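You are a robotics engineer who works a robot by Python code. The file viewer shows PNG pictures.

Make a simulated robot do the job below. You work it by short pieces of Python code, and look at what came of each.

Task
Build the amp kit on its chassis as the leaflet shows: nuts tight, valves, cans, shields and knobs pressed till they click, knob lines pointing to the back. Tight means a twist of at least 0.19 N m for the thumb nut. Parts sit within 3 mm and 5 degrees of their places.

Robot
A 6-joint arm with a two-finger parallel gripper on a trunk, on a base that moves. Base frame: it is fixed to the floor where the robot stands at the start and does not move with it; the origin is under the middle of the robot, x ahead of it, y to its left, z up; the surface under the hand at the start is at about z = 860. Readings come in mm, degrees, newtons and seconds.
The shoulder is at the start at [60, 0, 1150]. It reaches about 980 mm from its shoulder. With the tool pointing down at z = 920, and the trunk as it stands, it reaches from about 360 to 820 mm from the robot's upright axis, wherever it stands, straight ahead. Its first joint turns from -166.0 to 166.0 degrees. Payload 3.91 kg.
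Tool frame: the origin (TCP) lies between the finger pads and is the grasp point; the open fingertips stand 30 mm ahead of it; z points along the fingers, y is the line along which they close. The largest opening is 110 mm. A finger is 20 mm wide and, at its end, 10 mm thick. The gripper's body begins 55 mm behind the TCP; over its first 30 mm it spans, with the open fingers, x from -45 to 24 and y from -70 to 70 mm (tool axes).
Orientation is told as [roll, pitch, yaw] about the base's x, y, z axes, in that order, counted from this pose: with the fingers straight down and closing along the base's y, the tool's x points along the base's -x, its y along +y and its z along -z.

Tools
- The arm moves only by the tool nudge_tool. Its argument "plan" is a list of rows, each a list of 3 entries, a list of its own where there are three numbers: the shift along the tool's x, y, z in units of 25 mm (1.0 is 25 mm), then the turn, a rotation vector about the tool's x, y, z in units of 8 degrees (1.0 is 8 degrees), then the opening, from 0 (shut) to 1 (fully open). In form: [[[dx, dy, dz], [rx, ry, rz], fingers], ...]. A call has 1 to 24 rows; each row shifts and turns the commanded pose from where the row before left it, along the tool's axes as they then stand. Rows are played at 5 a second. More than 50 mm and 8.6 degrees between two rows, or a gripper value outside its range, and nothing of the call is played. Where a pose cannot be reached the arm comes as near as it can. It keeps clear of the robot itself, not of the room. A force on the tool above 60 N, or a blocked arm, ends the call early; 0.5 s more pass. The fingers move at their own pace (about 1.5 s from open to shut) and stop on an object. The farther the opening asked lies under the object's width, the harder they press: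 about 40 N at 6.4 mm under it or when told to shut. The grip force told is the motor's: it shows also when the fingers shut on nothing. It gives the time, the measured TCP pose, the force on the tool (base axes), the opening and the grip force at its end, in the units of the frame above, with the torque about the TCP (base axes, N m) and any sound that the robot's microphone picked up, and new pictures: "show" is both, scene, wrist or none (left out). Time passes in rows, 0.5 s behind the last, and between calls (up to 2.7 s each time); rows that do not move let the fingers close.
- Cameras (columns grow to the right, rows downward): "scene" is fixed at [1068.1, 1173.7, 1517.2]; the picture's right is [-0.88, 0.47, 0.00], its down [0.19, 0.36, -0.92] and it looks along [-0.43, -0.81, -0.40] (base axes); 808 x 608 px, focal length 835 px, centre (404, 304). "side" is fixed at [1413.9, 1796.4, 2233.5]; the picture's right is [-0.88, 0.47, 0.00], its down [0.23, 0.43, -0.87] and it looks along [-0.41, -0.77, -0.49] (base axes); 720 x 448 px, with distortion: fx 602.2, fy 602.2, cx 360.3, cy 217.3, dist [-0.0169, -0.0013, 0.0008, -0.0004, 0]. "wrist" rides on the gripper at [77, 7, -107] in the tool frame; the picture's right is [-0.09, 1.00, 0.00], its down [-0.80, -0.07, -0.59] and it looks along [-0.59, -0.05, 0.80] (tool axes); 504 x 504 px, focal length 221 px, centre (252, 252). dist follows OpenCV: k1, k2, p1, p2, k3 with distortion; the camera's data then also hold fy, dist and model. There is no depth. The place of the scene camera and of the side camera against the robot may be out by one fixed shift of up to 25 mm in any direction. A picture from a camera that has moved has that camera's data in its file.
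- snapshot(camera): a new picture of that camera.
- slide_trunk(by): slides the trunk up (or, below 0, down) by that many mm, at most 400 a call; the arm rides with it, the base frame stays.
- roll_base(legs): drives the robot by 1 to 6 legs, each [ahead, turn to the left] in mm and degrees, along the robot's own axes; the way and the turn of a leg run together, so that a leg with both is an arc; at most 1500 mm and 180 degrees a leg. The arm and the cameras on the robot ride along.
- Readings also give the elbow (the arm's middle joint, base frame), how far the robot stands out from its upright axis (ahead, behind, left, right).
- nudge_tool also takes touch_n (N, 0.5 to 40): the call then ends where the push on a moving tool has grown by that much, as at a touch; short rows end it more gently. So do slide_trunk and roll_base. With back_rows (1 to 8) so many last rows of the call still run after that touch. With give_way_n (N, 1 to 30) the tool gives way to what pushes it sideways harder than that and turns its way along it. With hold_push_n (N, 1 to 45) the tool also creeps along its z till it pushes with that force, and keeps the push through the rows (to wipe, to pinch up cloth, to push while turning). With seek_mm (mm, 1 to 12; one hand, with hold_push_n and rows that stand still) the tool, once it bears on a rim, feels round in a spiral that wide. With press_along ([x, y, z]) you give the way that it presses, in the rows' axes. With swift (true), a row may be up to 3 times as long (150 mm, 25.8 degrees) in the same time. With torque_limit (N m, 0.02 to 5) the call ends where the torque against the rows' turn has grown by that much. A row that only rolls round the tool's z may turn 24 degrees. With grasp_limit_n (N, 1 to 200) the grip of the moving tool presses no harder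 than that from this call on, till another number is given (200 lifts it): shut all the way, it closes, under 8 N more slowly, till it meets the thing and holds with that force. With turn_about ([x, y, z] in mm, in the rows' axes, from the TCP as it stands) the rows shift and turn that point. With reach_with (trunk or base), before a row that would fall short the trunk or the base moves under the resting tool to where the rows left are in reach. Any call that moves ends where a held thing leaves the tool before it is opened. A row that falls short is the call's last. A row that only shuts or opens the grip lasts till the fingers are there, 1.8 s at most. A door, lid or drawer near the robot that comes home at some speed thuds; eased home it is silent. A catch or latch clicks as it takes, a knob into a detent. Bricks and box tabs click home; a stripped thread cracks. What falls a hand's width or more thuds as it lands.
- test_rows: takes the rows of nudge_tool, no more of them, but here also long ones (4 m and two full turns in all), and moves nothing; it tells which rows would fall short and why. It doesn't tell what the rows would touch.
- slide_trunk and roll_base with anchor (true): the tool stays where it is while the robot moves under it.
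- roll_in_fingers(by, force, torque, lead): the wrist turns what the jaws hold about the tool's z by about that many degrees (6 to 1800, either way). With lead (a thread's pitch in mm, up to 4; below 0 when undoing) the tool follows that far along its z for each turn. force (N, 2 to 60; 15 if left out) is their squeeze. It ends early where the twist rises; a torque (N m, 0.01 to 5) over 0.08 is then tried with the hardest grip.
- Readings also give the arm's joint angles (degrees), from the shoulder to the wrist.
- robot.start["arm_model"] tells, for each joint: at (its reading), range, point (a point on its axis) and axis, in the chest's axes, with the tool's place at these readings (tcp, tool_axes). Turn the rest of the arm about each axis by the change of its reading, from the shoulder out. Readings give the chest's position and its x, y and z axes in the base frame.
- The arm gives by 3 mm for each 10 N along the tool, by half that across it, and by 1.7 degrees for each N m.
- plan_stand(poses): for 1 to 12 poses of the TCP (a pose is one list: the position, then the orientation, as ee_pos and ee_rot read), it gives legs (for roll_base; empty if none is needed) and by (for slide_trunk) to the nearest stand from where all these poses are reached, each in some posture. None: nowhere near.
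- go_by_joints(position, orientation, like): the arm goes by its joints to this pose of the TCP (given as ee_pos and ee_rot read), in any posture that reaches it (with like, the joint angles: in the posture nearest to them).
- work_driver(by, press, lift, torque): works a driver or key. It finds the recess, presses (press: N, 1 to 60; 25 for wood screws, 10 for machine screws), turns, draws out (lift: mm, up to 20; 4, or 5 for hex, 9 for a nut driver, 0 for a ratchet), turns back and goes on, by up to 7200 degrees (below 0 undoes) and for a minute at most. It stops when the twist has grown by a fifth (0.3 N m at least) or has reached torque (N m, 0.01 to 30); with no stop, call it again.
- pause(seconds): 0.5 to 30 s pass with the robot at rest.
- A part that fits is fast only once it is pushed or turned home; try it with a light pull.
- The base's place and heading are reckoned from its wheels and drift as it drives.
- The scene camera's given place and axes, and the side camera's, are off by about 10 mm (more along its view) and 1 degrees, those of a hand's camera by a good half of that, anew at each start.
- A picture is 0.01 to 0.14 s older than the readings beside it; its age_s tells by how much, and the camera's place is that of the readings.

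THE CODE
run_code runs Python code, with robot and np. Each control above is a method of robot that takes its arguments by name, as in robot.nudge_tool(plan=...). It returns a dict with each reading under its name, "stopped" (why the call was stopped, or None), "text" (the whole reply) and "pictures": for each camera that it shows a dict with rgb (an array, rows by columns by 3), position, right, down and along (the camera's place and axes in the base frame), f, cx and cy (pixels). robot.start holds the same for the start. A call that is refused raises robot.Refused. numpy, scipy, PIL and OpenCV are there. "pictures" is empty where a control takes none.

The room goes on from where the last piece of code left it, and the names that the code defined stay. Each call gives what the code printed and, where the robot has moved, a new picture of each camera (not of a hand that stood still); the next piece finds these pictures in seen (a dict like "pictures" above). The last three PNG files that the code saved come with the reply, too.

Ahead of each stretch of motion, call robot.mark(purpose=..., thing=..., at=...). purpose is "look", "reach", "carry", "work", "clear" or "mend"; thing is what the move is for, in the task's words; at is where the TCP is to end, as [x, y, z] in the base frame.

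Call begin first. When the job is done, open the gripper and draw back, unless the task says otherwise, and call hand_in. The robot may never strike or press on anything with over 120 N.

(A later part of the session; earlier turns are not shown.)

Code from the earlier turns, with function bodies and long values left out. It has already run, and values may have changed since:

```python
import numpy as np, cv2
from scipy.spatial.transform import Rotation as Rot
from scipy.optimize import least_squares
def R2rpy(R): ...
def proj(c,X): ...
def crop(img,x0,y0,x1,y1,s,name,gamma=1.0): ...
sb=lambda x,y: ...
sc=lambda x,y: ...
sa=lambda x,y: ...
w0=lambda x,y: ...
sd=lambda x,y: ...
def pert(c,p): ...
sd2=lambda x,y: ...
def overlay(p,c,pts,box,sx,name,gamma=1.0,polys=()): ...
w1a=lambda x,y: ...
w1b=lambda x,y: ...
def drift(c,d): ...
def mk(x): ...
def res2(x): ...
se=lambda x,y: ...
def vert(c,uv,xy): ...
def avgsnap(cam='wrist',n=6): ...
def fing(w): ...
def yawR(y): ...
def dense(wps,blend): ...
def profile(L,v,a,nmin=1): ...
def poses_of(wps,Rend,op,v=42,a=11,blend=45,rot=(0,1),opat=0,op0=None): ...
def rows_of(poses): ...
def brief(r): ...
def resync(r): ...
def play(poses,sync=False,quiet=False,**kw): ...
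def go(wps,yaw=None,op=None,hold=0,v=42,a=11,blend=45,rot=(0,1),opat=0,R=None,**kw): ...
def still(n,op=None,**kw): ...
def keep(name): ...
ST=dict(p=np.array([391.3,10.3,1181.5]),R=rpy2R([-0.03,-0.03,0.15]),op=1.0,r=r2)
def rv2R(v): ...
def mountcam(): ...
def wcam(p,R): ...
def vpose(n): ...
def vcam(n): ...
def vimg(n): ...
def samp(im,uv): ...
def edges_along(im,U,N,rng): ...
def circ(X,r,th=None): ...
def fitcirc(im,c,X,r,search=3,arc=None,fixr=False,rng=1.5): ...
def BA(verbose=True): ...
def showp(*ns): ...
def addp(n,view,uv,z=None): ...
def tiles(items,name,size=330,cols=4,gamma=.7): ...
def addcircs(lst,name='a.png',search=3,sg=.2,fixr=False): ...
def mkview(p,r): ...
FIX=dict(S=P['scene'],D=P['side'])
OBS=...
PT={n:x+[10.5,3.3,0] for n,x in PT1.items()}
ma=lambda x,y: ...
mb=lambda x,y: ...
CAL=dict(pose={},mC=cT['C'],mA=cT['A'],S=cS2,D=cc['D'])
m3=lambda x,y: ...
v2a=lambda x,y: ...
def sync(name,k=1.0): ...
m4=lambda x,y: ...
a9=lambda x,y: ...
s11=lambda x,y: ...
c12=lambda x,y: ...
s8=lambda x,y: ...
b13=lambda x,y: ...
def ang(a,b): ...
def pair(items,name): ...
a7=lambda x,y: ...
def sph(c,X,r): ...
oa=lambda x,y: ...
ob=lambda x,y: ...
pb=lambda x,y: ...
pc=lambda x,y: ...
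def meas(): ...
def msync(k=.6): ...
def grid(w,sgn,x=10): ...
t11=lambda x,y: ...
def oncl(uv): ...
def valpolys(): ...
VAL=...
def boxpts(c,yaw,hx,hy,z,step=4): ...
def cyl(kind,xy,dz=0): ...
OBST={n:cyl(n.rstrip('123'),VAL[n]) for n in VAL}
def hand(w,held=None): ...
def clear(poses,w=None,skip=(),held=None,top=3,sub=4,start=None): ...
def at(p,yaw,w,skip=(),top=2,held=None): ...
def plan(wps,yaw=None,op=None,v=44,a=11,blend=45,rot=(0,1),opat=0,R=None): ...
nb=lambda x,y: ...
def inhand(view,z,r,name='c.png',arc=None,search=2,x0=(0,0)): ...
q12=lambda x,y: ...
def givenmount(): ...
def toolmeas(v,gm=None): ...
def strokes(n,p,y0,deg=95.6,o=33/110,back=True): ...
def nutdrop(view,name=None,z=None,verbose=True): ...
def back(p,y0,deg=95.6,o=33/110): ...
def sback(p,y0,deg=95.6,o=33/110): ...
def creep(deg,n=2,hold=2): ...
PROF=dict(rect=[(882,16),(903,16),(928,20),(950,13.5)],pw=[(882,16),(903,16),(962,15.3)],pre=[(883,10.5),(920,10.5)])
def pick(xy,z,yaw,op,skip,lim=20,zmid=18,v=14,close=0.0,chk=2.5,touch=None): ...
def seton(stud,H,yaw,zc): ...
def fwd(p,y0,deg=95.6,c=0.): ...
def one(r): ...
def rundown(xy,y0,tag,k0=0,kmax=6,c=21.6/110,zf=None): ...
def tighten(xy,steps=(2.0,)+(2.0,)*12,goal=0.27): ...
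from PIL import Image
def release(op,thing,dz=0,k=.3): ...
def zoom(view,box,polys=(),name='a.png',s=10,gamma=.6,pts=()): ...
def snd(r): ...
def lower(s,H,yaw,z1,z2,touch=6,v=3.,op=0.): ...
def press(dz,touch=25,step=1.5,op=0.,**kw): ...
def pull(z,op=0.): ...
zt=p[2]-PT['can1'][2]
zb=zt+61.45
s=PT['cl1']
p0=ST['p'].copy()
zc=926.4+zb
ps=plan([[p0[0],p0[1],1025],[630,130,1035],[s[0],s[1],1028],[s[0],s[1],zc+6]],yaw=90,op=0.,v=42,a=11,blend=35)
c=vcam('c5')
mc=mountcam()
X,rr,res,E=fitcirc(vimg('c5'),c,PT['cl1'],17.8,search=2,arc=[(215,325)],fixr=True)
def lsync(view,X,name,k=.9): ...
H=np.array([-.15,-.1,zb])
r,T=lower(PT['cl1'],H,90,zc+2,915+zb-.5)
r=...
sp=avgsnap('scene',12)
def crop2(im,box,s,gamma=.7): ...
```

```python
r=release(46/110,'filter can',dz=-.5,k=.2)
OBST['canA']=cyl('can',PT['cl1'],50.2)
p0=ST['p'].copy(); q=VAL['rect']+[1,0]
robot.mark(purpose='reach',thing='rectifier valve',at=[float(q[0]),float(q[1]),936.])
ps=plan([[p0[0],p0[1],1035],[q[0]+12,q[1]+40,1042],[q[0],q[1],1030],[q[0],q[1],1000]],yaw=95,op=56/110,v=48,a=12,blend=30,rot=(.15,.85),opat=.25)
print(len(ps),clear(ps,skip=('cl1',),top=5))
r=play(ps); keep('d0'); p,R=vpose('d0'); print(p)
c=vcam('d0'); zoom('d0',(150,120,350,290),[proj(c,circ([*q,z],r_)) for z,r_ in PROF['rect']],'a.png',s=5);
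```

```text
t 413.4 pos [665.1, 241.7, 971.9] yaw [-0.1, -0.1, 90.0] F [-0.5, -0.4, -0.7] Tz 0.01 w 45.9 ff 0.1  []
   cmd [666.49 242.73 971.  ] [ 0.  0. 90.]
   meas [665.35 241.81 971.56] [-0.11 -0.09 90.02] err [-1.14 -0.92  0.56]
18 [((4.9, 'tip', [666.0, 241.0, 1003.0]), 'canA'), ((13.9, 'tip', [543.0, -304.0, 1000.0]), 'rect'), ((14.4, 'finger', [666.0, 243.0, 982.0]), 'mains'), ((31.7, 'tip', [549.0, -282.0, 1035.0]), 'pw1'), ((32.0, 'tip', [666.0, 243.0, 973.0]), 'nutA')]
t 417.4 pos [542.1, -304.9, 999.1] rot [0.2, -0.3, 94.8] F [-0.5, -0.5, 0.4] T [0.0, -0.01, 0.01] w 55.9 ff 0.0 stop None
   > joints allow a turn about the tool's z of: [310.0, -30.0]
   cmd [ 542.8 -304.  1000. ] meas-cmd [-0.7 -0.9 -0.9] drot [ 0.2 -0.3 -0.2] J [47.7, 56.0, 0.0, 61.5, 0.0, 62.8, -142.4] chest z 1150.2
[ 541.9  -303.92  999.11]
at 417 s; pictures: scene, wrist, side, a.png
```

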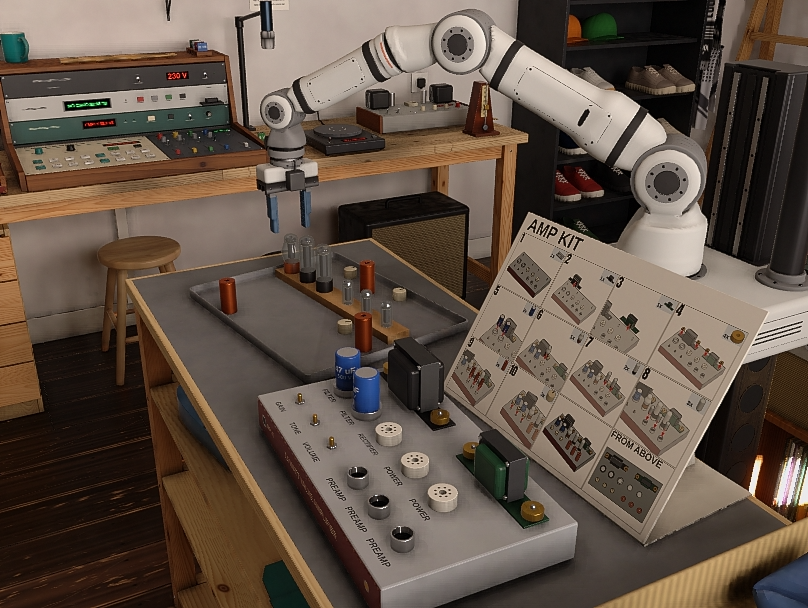

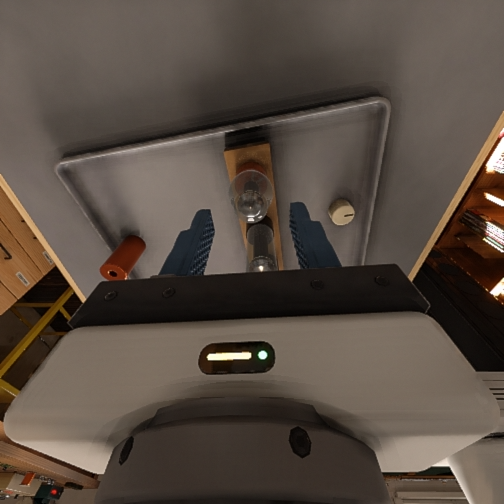

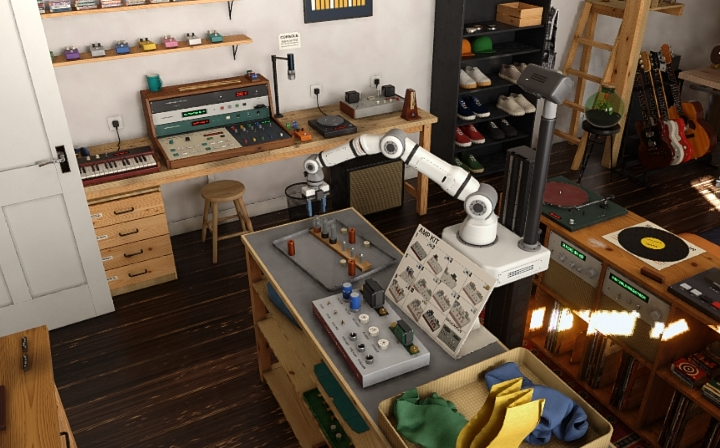

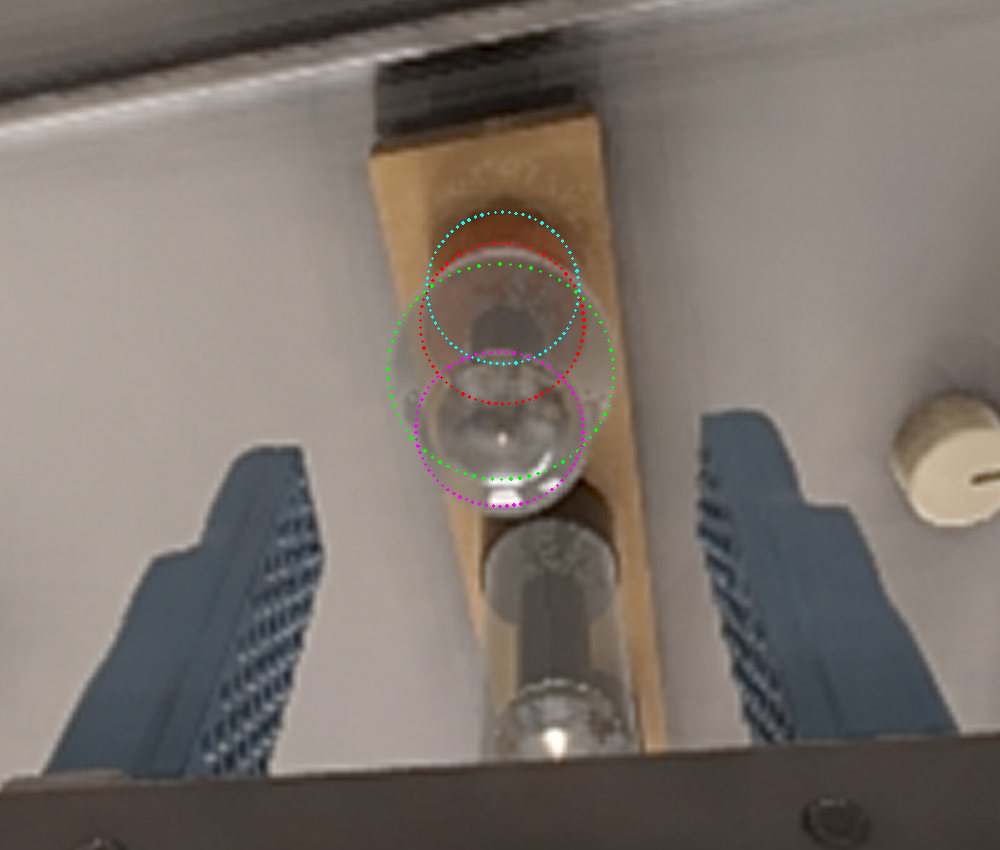

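```python
addcircs([('d0','kn2'),('d0','shA'),('q1','kn2'),('q2','kn2')],'b.png',search=3); BA(False); print(vpose('d0')[0])
def sph_sil(c,X,r,n=90):
    d=X-c['C']; D=np.linalg.norm(d); d/=D; e1=np.cross(d,[1,0.3,0.1]); e1/=np.linalg.norm(e1); e2=np.cross(d,e1); th=np.linspace(0,2*np.pi,n,endpoint=False)
    return X-d*r*r/D+r*np.sqrt(1-(r/D)**2)*(np.cos(th)[:,None]*e1+np.sin(th)[:,None]*e2)
def raydist(c,U,X):
    d=np.c_[(U[:,0]-c['cx'])/c['f'],(U[:,1]-c['cy'])/c['f'],np.ones(len(U))]@c['A']; d/=np.linalg.norm(d,axis=1)[:,None]
    return np.linalg.norm(np.cross(d,X-c['C']),axis=1)
def fitsph(views,S,rng=1.6,its=3,name='a.png',fixz=False):
    S=np.array(S,float)
    for it in range(its):
        data=[]
        for v in views:
            c=vcam(v); im=(np.sqrt(np.maximum(vimg(v),0)/255)*255).astype(np.float32)
            for k,s in enumerate(S):
                U=proj(c,sph_sil(c,s[:3],s[3])); T=np.roll(U,-1,0)-np.roll(U,1,0); N=np.c_[T[:,1],-T[:,0]]; N/=np.linalg.norm(N,axis=1)[:,None]
                ok=np.ones(len(U),bool)
                for j,o in enumerate(S):
                    if j!=k: ok&=raydist(c,U,o[:3])>o[3]+.8
                E,g=edges_along(im,U,N,rng); ok&=g>3; data.append((v,c,k,E[ok]))
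        def f(x):
            x=x.reshape(-1,4); return np.concatenate([raydist(c,E,x[k,:3])-x[k,3] for v,c,k,E in data]+[(x[:,2]-S[:,2])*(5 if fixz else .01)])
        s=least_squares(f,S.ravel(),loss='cauchy',f_scale=.2); S=s.x.reshape(-1,4)
    print(S,np.median(np.abs(s.fun)))
    tiles([(vimg(v),np.vstack([proj(vcam(v),sph_sil(vcam(v),s_[:3],s_[3])) for s_ in S]),np.vstack([E for vv,c,k,E in data if vv==v]),v) for v in views],name,size=400,cols=4)
    return S
S=fitsph(['q0','q1','q2','d0'],[[542.5,-304,950,13.8],[542.5,-304,926,20]],rng=2.5,its=4)
```

```text
d0 kn2 [ 434.27 -259.5   881.81] d [ 0.24 -0.18] r 12.78 res 0.16
d0 shA [ 703.   -208.7   925.56] d [-0.37 -2.11] r 13.88 res 0.24
q1 kn2 [ 434.47 -259.06  881.81] d [0.44 0.25] r 12.79 res 0.08
q2 kn2 [ 434.53 -259.16  881.81] d [0.5  0.16] r 12.80 res 0.08
[ 541.86 -303.69  999.49]
[[ 541.98 -303.57  948.07   14.24]
 [ 542.   -303.76  923.45   20.25]] 0.15071311427304934
at 417 s; pictures: b.png, a.png
```

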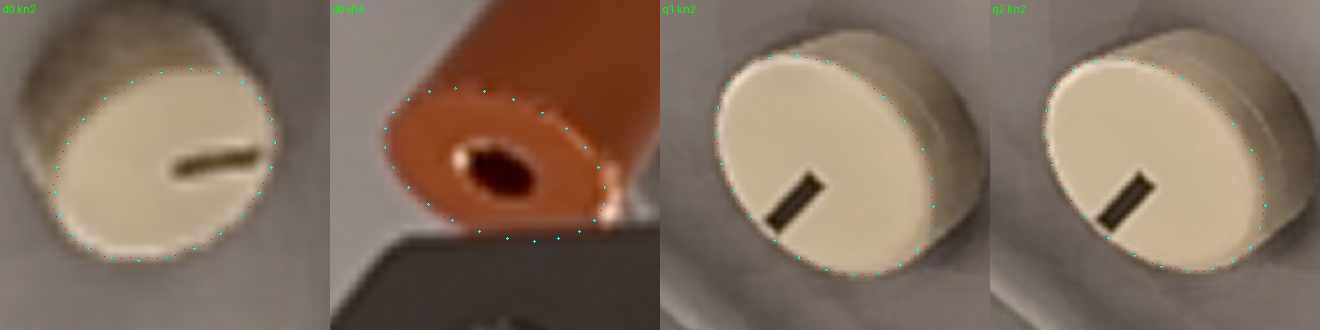

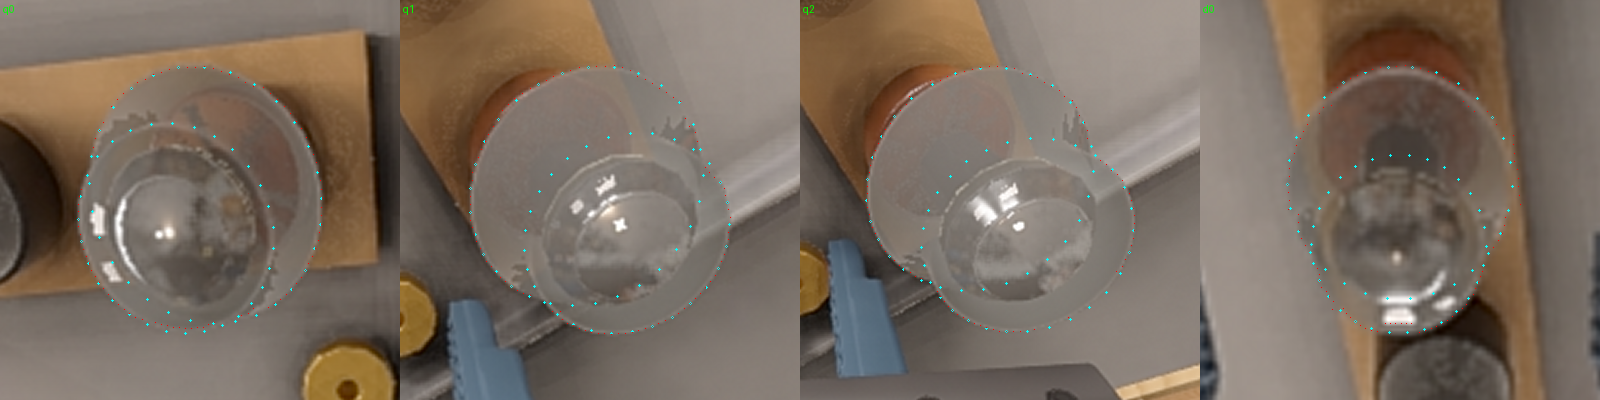

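```python
del OBS['shA']['d0']
VAL['rect']=np.array([542.0,-303.7]); q=VAL['rect']; sync('d0',.7)
ps=poses_of([[q[0],q[1],975],[q[0],q[1],932]],yawR(95),56/110,v=15,a=5,blend=8,rot=(0,.4))
print(clear(ps,skip=('rect',)))
ps+=[ps[-1],(ps[-1][0],ps[-1][1],0.)]
r=play(ps,grasp_limit_n=25); keep('d1'); p,R=vpose('d1'); print(p,snd(r))
mc=mountcam(); zb=p[2]-882
zoom('d1',(190,150,310,280),[proj(mc,circ([0,0,p[2]-z],r_)) for z,r_ in [(882,16),(903,16)]]+[proj(mc,sph_sil(mc,np.array([0,0,p[2]-z]),r_)) for z,r_ in [(948.07,14.24),(923.45,20.25)]],'a.png',s=7);
```

```text
at [ 542.14 -303.79  999.64] [ 0.11 -0.2  94.92]
[((10.0, 'box', [542.0, -304.0, 932.0]), 'pw1'), ((20.5, 'tip', [542.0, -304.0, 932.0]), 'rack'), ((37.6, 'tip', [542.0, -304.0, 932.0]), 'rim')]
t 420.4 pos [542.0, -304.6, 934.1] rot [0.1, 0.3, 95.2] F [-0.9, 0.1, 0.3] T [0.02, 0.02, 0.06] w 39.3 ff 23.1 stop None
   > mean force: [-0.26, -0.13, -0.07]
   > joints allow a turn about the tool's z of: [310.0, -30.0]
   cmd [ 542.  -303.7  932. ] meas-cmd [ 0.  -0.9  2.1] drot [0.1 0.3 0.2] J [47.6, 60.8, 0.0, 62.9, -0.4, 56.0, -142.5] chest z 1150.2
[ 542.43 -304.02  933.69] ['mean force: [-0.26, -0.13, -0.07]']
at 420 s; pictures: scene, wrist, side, a.png
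```

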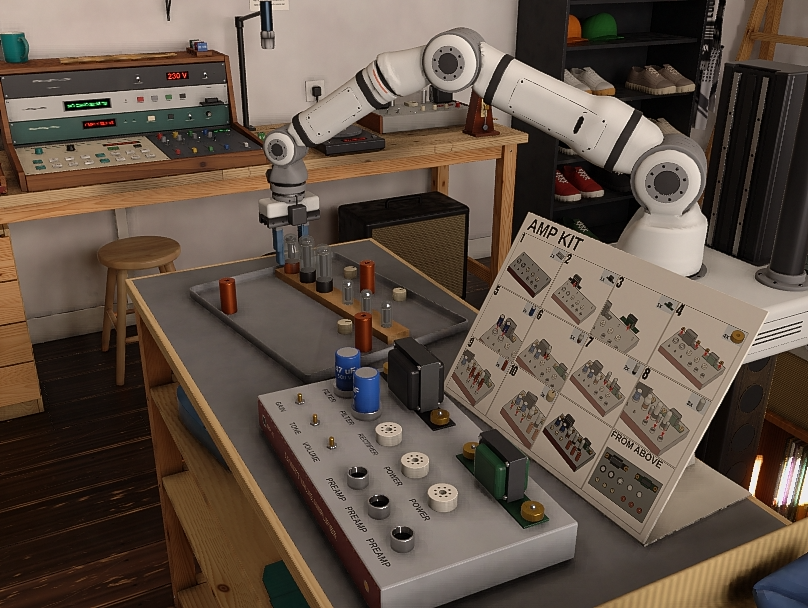

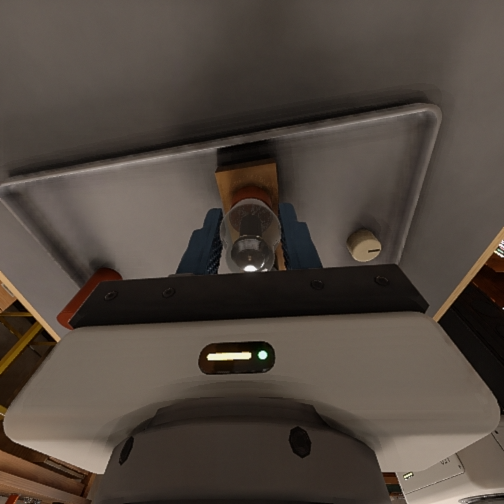

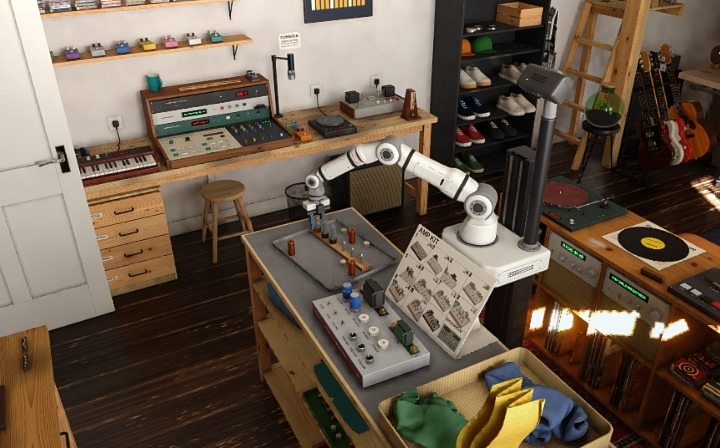

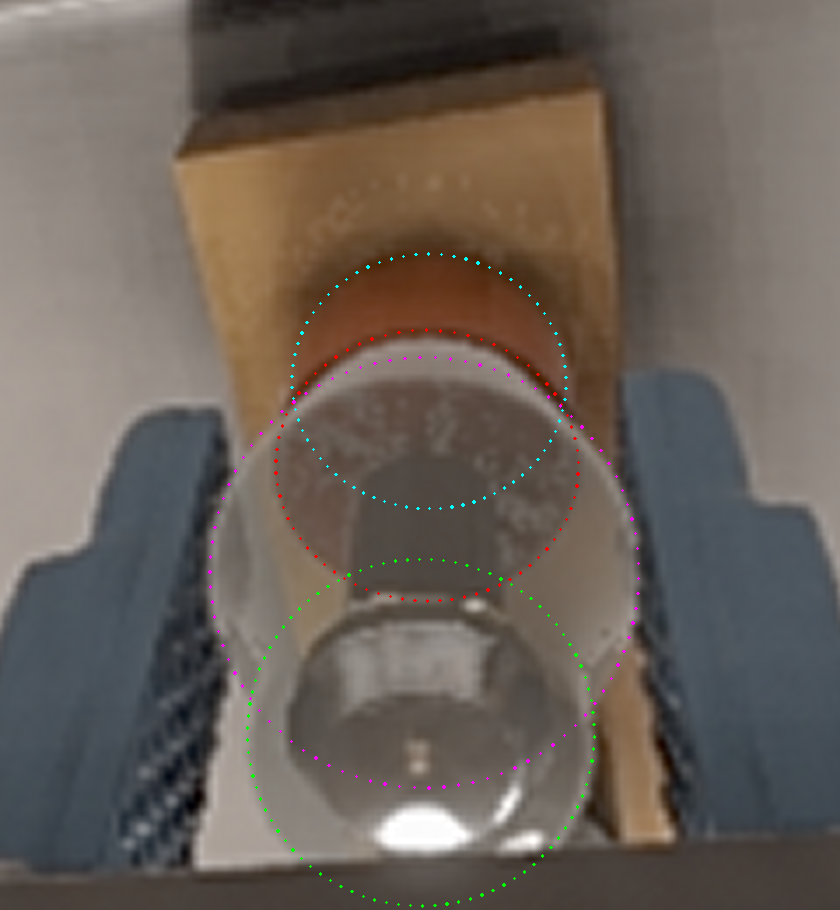

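```python
del OBST['rect']; sync('d1',.3)
s=PT['oct1']; p0=ST['p'].copy(); zs=929.55
robot.mark(purpose='carry',thing='rectifier valve',at=[float(s[0]),float(s[1]),float(zs+zb)])
ps=plan([[p0[0],p0[1],1066],[665,150,1074],[s[0],s[1],1074],[s[0],s[1],zs+zb+22]],yaw=90,op=0.,v=46,a=9,blend=30,rot=(.2,.9))
print(len(ps),clear(ps,w=40,held=(20,zb+17),skip=('oct1','rack'),top=5)); print([p.round(0).tolist() for p,R,o in ps[:6]])
print(robot.test_rows(plan=rows_of(ps[:24]))['text'])
```

```text
at [ 542.13 -303.79  932.51] [ 0.03  0.11 95.08]
23 [((12.1, 'box', [542.0, -304.0, 934.0]), 'pw1'), ((19.5, 'held', [672.0, 378.0, 1003.0]), 'chassis'), ((23.7, 'held', [542.0, -304.0, 951.0]), 'rim'), ((24.1, 'held', [567.0, -213.0, 1068.0]), 'pw2'), ((25.5, 'held', [671.0, 364.0, 1064.0]), 'canB')]
[[542.0, -304.0, 939.0], [542.0, -304.0, 955.0], [542.0, -304.0, 982.0], [542.0, -304.0, 1020.0], [545.0, -292.0, 1062.0], [558.0, -247.0, 1067.0]]
every row is in reach
at 420 s; pictures: scene, wrist, side
```

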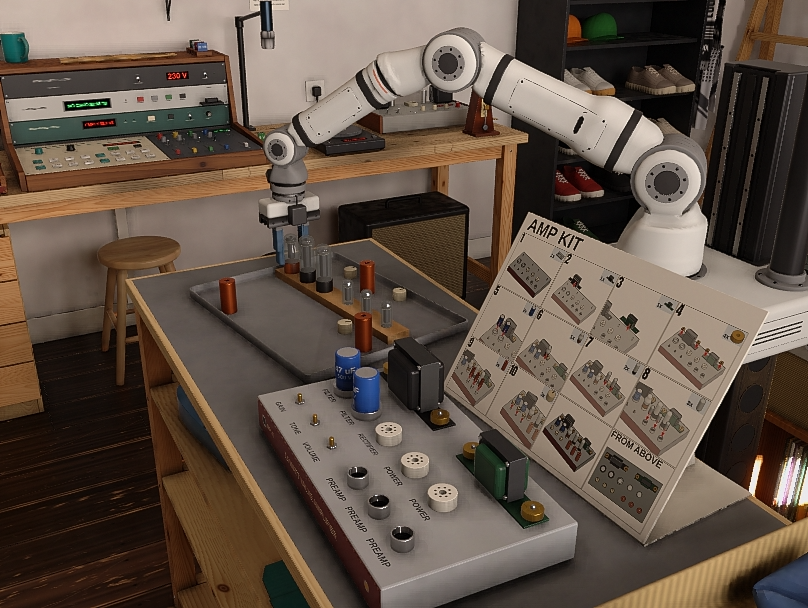

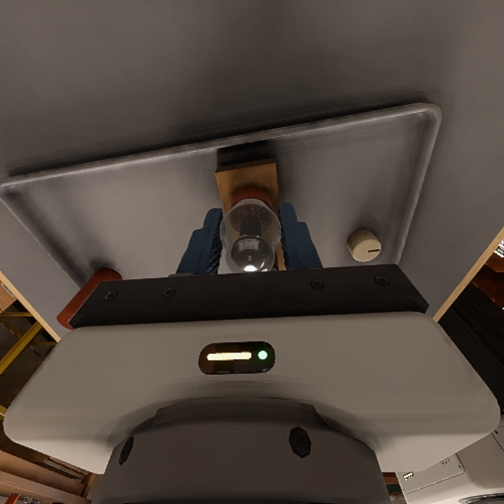

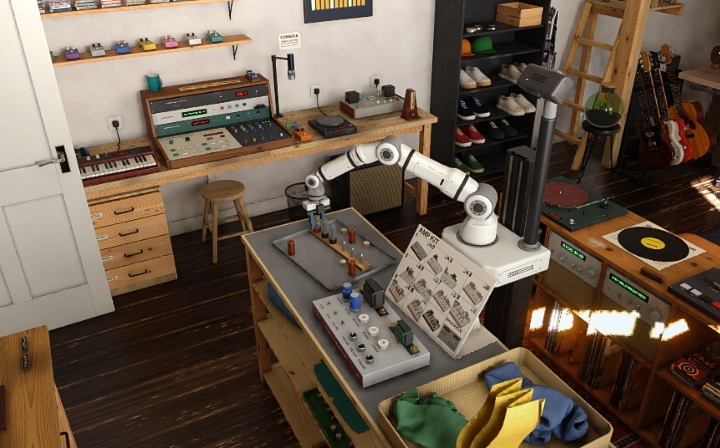

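```python
r=press(-22,touch=8,step=4.5)
sp=avgsnap('scene',8); crop2(sp.get('f32',sp['rgb']),(260,190,350,290),10).save('a.png')
keep('d2'); zoom('d2',(190,150,310,280),[proj(mc,circ([0,0,zb],16))],'b.png',s=6);
```

```text
t 421.9 pos [542.8, -304.2, 955.6] [0.1, 0.3, 95.2] F [-1.2, 0.1, -0.4] T [0.02, 0.03, -0.02] w 39.3  []
at 422 s; pictures: scene, wrist, side, a.png, b.png
```

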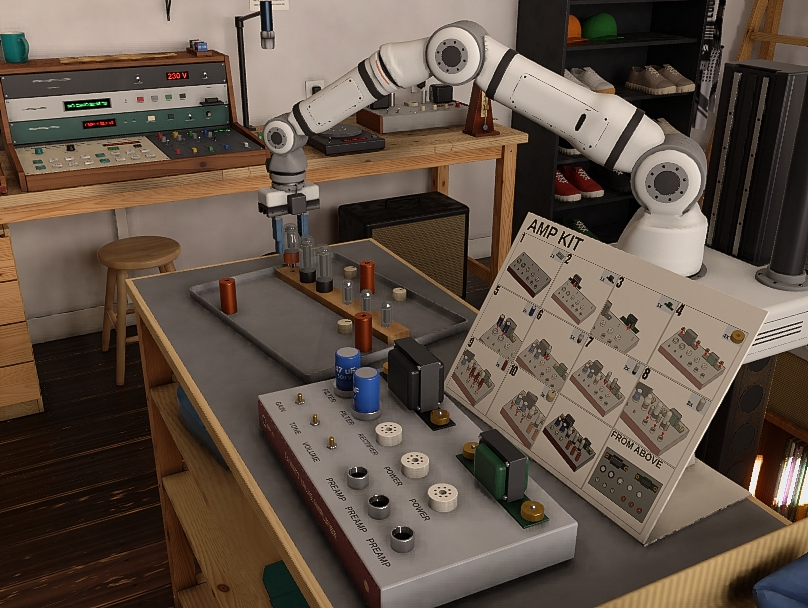

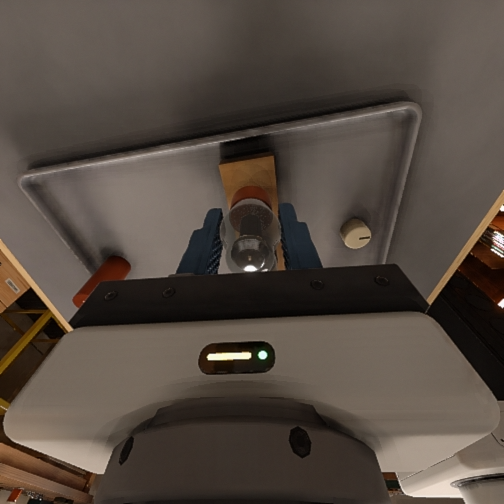

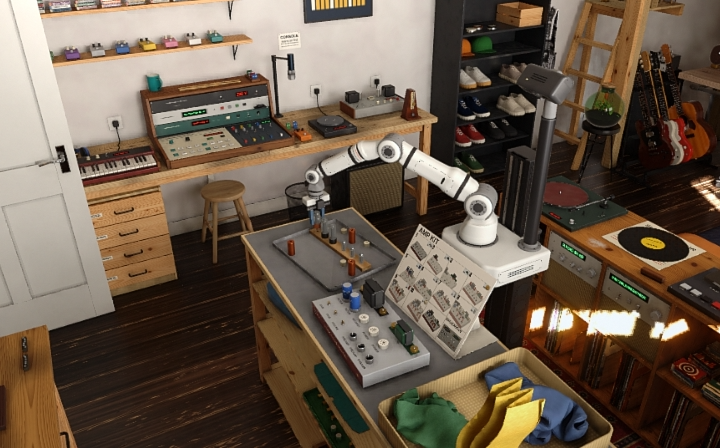

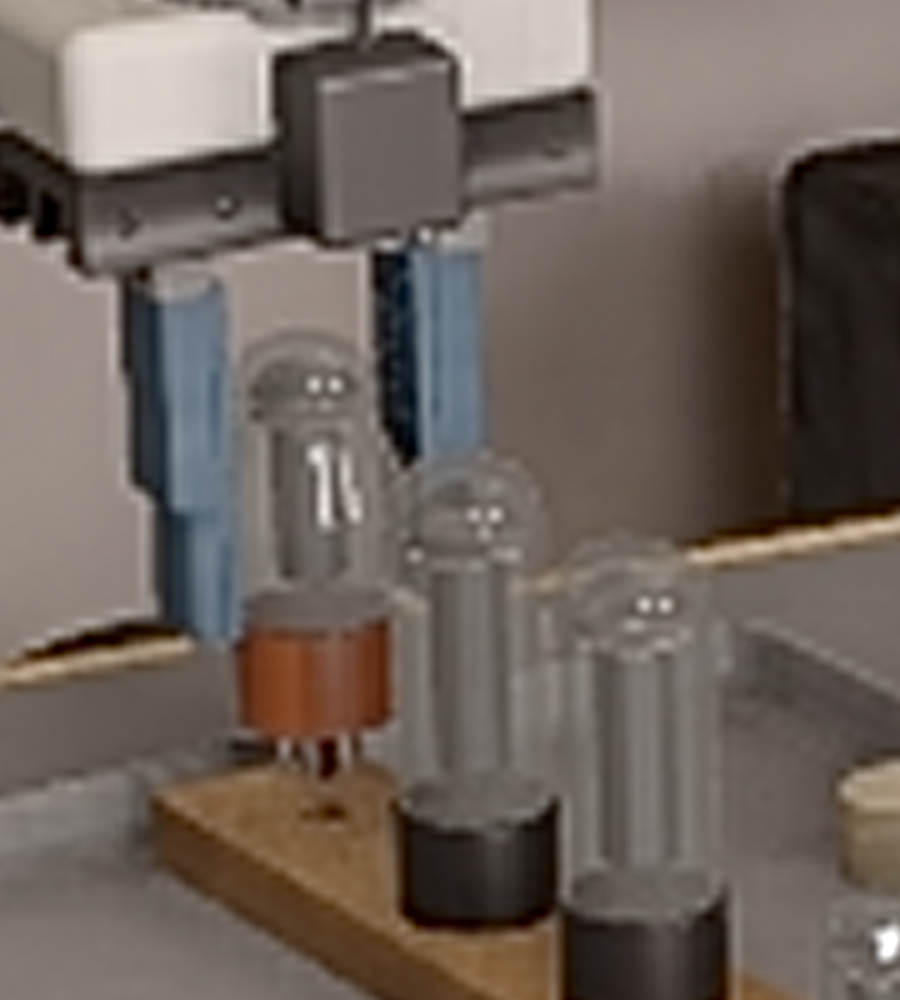

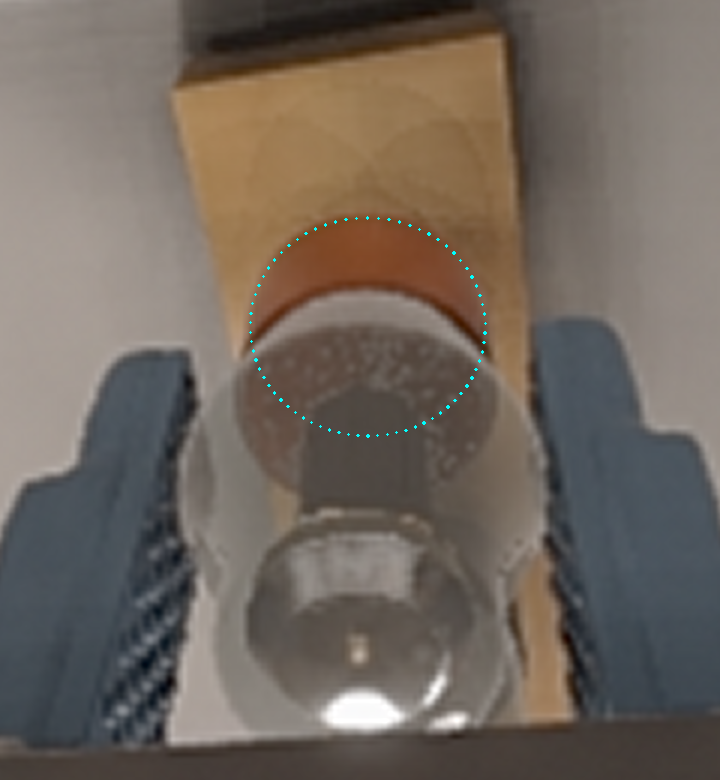

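```python
p0=ST['p'].copy()
ps=plan([[p0[0],p0[1],1064],[665,150,1072],[s[0],s[1],1072],[s[0],s[1],zs+zb+21]],yaw=90,op=0.,v=46,a=11,blend=30,rot=(.2,.9))
print(len(ps),clear(ps,w=40,held=(20,zb+15),skip=('oct1','rack'),top=3))
r=play(ps); keep('d3'); c=vcam('d3'); print(vpose('d3')[0])
FIX['Sd3']=avgsnap('scene',24); sp=FIX['Sd3']; crop2(sp.get('f32',sp['rgb']),(365,385,415,450),16).save('a.png')
zoom('d3',(200,140,300,240),[proj(mc,circ([0,0,zb],16)),proj(c,circ(PT['oct1'],17))],'b.png',s=8);
```

```text
23 [((12.6, 'held', [547.0, -285.0, 1055.0]), 'pw1'), ((20.5, 'held', [672.0, 378.0, 1002.0]), 'chassis'), ((24.1, 'held', [542.0, -304.0, 956.0]), 'rim')]
t 426.9 pos [672.9, 378.9, 1002.1] rot [0.0, 0.1, 90.1] F [-0.1, 0.0, -0.4] T [0.02, 0.03, 0.0] w 39.3 ff 23.3 stop None
   > joints allow a turn about the tool's z of: [240.0, -90.0]
   cmd [ 671.69  378.17 1002.24] meas-cmd [ 1.21  0.73 -0.14] drot [0.  0.1 0.1] J [-15.6, 45.1, 0.0, 83.1, -0.3, 51.8, -74.2] chest z 1150.1
[ 672.72  379.48 1002.  ]
at 427 s; pictures: scene, wrist, side, a.png, b.png
```

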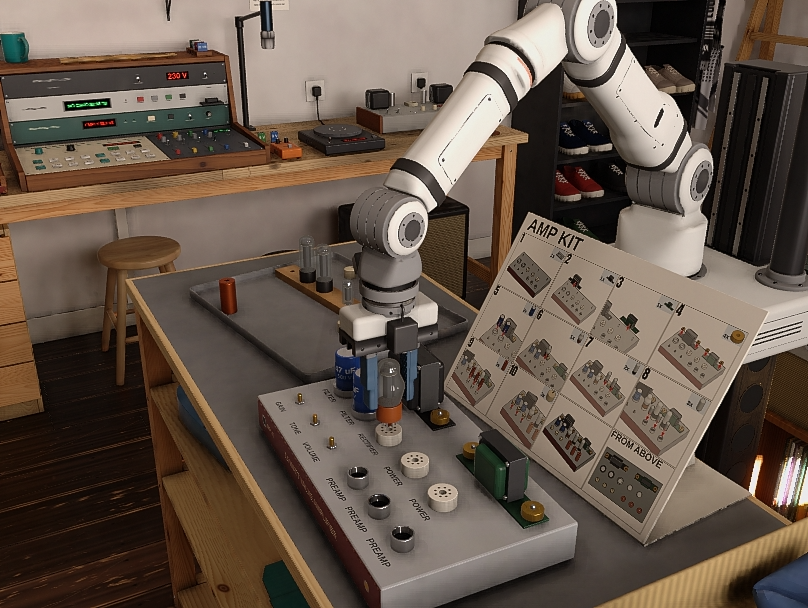

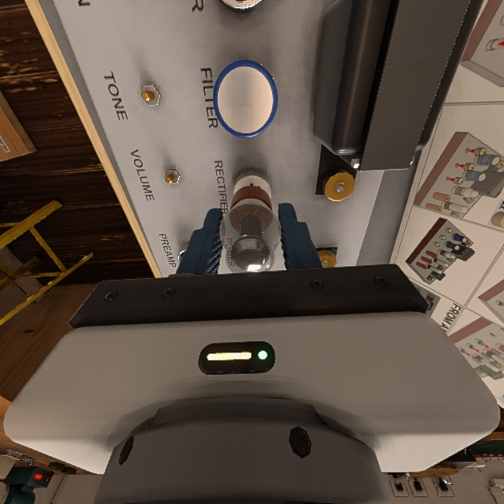

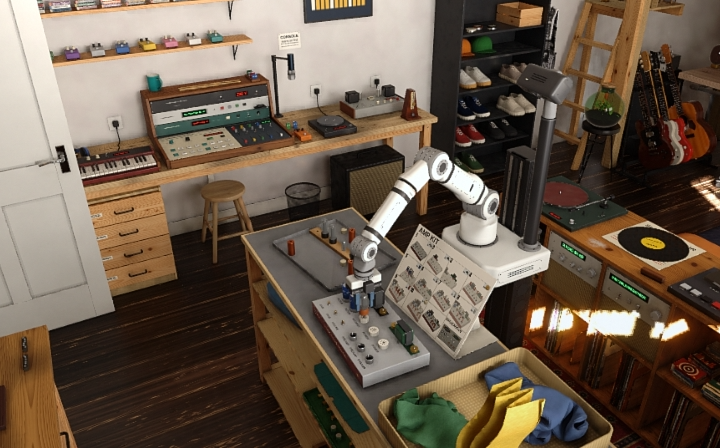

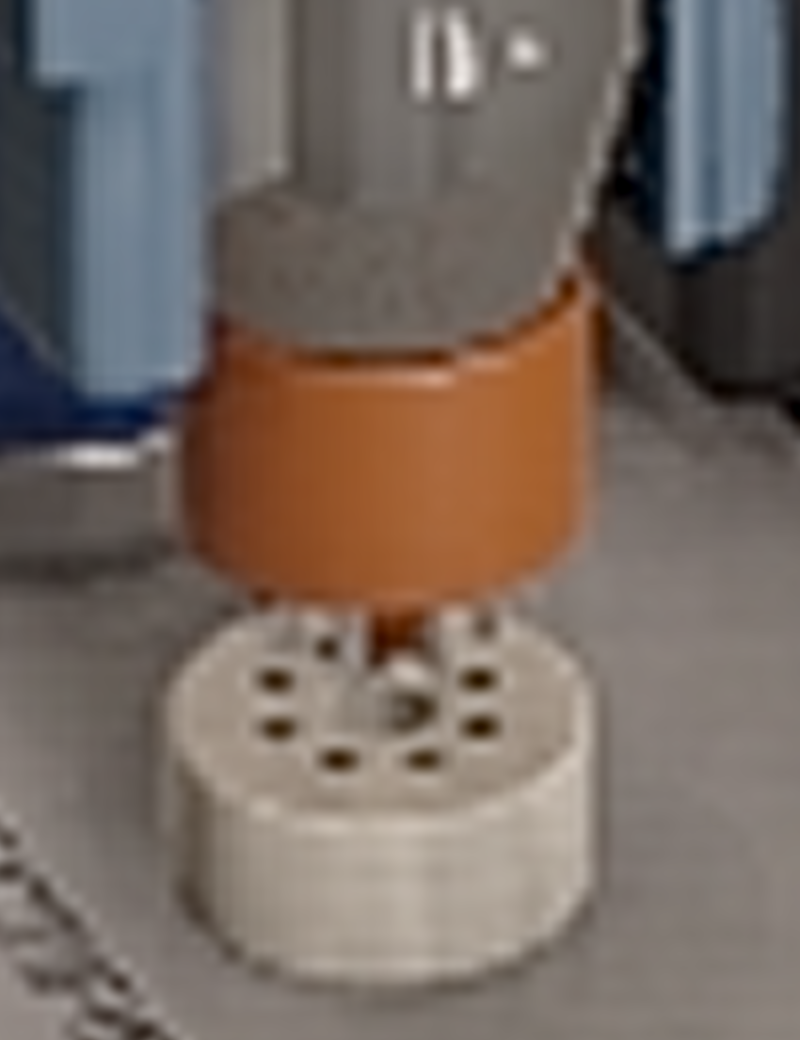

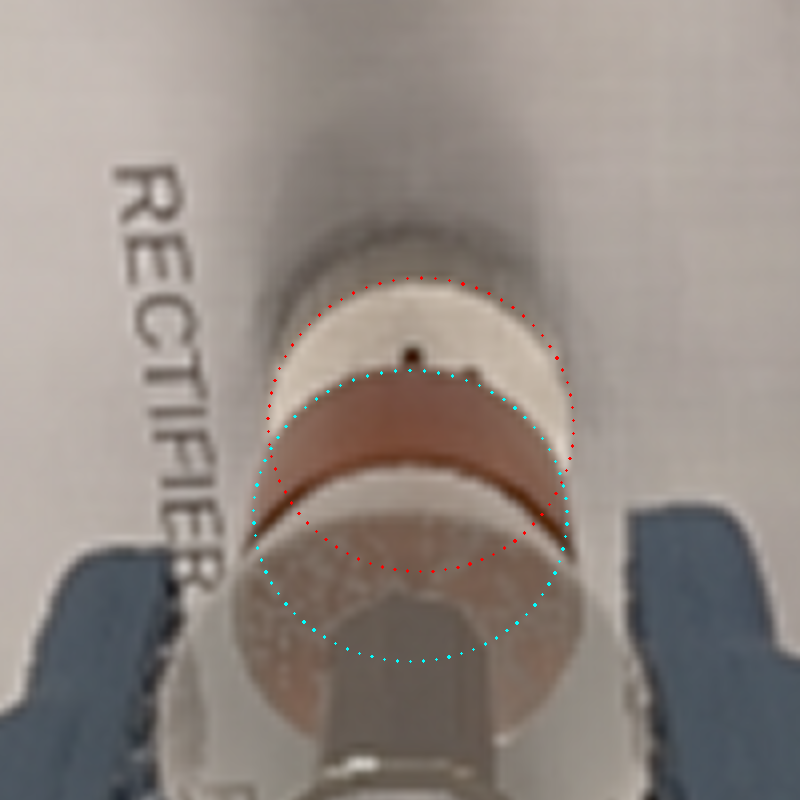

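```python
FIX['Sd3']=avgsnap('scene',60); sp=FIX['Sd3']; im=sp.get('f32',sp['rgb']).astype(np.float32)
box=(377,417,401,437); s_=40
g=im[box[1]:box[3],box[0]:box[2]]
t=Image.fromarray(np.clip((g-40)*1.5,0,255).astype(np.uint8)).resize((24*s_,20*s_),Image.LANCZOS); t.save('a.png')
np.set_printoptions(linewidth=200)
print(np.round(im[421:429,379:399].mean(2)).astype(int))
c=vcam('d3')
X,rr,res,E=fitcirc(vimg('d3'),c,PT['oct1'],17,search=2,arc=[(205,335)],fixr=True); print(X-PT['oct1'],res)
Hb,rr,res,E2=fitcirc(vimg('d3'),mc,[0,0,zb],16,search=1.5,arc=[(-60,60)],fixr=True); print(Hb,res)
Hb2,rr,res,E3=fitcirc(vimg('d3'),mc,[0,0,zb],16.2,search=1.5,arc=[(-60,60)],fixr=True); print(Hb2,res)
p,R=vpose('d3'); print(proj(CAL['S'],p+R@Hb),proj(CAL['S'],PT['oct1']))
zoom('d3',(220,160,285,225),[E,E2],'b.png',s=12);
```

```text
[[ 53  48  49  51  53  55  59  63  65  67  70  74  75  77  76  76  80  77  91 101]
 [ 50  50  26  57  55  53  55  60  66  70  76  80  79  76  76  75  85  98  88 103]
 [ 43  76  82 103  87 121  93  79  95  43  48  38  46  94 143 100  65 115  90  90]
 [120 121 110  97  82 117  99  84  95  22  25  26  56  93 131  92  54 134 132 112]
 [121 120 107  85  86  86  18  92  99  20  27  36  38  85 128 126 123 127 122 127]
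 [117 119 113 114 120 118  89  94  99  31  97 129  83  74 127 117 119 124 115 118]
 [116 123  40  15  87 115 112 108  85 109 111 147 132  98  94  18  23 124 125 121]
 [115 123 119  96 116 118 133 104 102  98  70  48  55  93 121 116 122 123 117 117]]
[0.37 0.67 0.  ] 0.1013717306949502
[ 0.4   0.04 51.69] 0.09356493708947866
[ 0.17  0.04 51.69] 0.08571611655108136
[388.23 415.72] [388.71 429.44]
at 427 s; pictures: a.png, b.png
```

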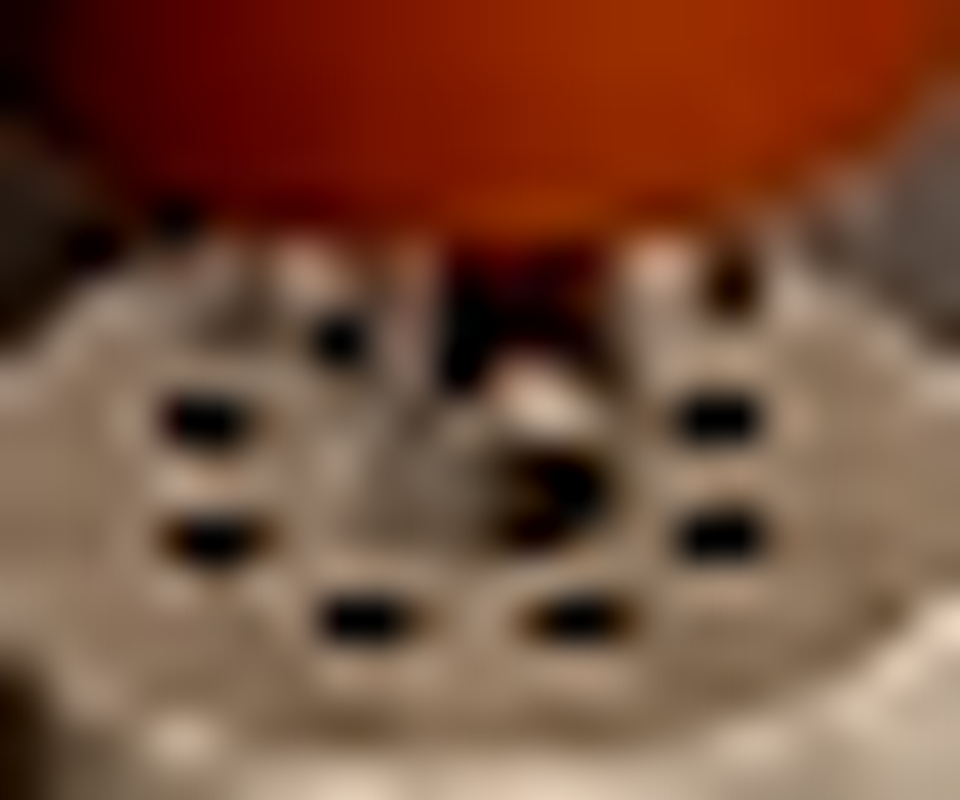

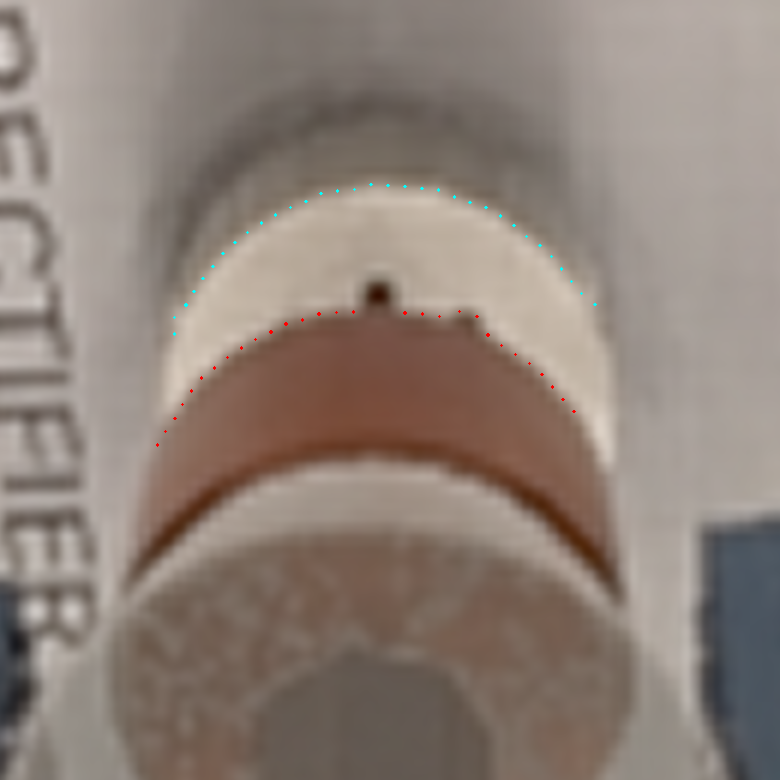

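```python
cs=CAL['S']; Pb=p+R@np.array([.3,.04,zb]); print(Pb)
Xs,r1,res1,E1=fitcirc(im,cs,PT['oct1'],17,search=1.5,arc=[(-50,180)],fixr=True,rng=1.)
Bs,r2,res2,E2=fitcirc(im,cs,Pb+[0,0,.5],16.1,search=2,arc=[(-30,155)],fixr=True,rng=1.)
right=cs['A'][0]; print(Xs-PT['oct1'],Bs-Pb,res1,res2,'base-socket along right',(Bs-Xs)[:2]@right[:2], 'wrist says',(Pb-X)[:2]@right[:2])
VIEWS_tmp=im
FIX['Sd3']=sp
zoom('Sd3',(370,398,410,446),[proj(cs,circ(Xs,17)),proj(cs,circ(Bs,16.1)),proj(cs,circ(Pb+[0,0,19],16.1))],'a.png',s=20);
```

```text
[672.7  379.04 950.31]
[-0.56 -1.55  0.  ] [0.73 2.31 0.5 ] 0.26177079830577554 0.2746583022750677 base-socket along right 0.17230537372354865 wrist says -0.47853358257577533
at 427 s; pictures: a.png
```

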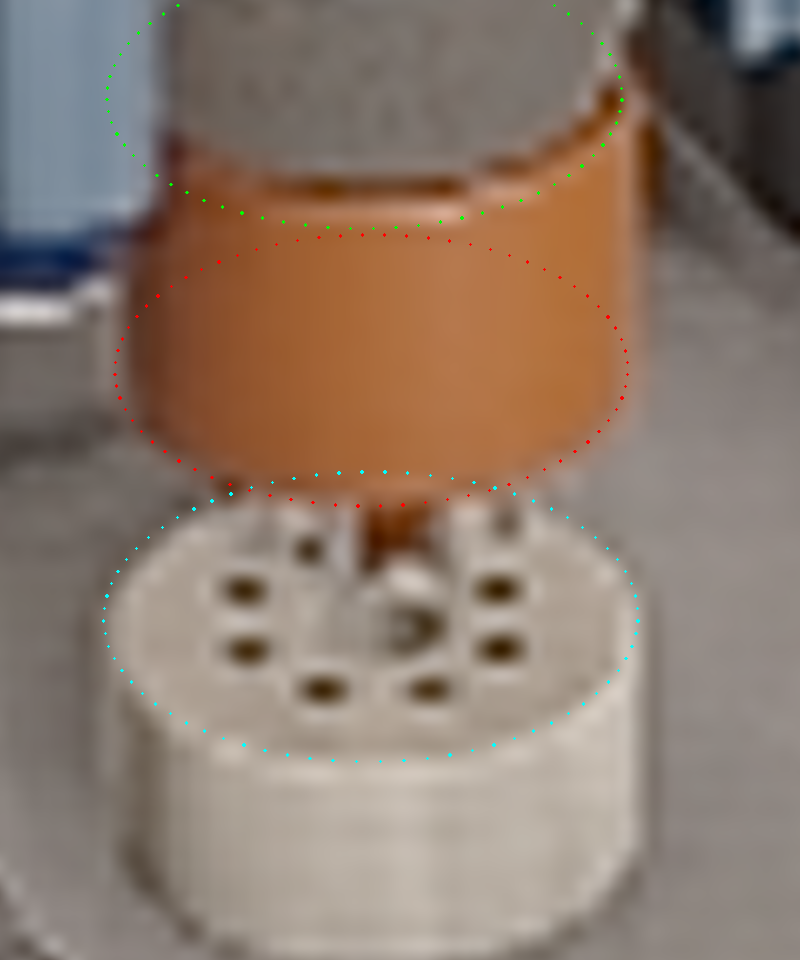

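```python
def lower(s,H,yaw,z1,z2,touch=6,v=3.,op=0.,rot=(0,.2)):
    T=np.array([s[0],s[1],0])-yawR(yaw)@np.array([H[0],H[1],0]); T[2]=0
    ps=poses_of([T+[0,0,z1],T+[0,0,z2]],yawR(yaw),op,v=v,a=2,blend=.7,rot=rot)
    r=play(ps,touch_n=touch); print('   target',T[:2],snd(r)); return r,T
lsync('d3',X,'oct1'); H=np.array([.3,.04,zb])
r,T=lower(PT['oct1'],H,83.6,zs+zb+16,zs+zb-.3,touch=5,rot=(0,.25)); print('base at',r['ee_pos'][2]-zb)
```

```text
at [ 672.28  378.74 1002.03] [-0.01  0.08 90.06]
t 428.9 pos [672.6, 378.2, 988.5] rot [0.0, 0.4, 83.7] F [-0.6, -0.2, -5.0] T [-0.02, -0.02, 0.0] w 39.3 ff 23.3 stop stopped in row 7: the force on the tool changed by as much as was asked; the commanded pose now lies on the row's line, as far along as the tool got
   > joints allow a turn about the tool's z of: [240.0, -100.0]
   > stopped in row 7: the force on the tool changed by as much as was asked; the commanded pose now lies on the row's line, as far along as the tool got
   cmd [671.76 378.46 980.94] meas-cmd [ 0.84 -0.26  7.56] drot [0.  0.4 0.1] J [-15.5, 46.0, 0.0, 83.5, -0.3, 50.6, -67.8] chest z 1150.1
   target [671.76 378.46] ["stopped in row 7: the force on the tool changed by as much as was asked; the commanded pose now lies on the row's line, as far along as the tool got"]
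base at 936.8093247573822
at 429 s; pictures: scene, wrist, side
```

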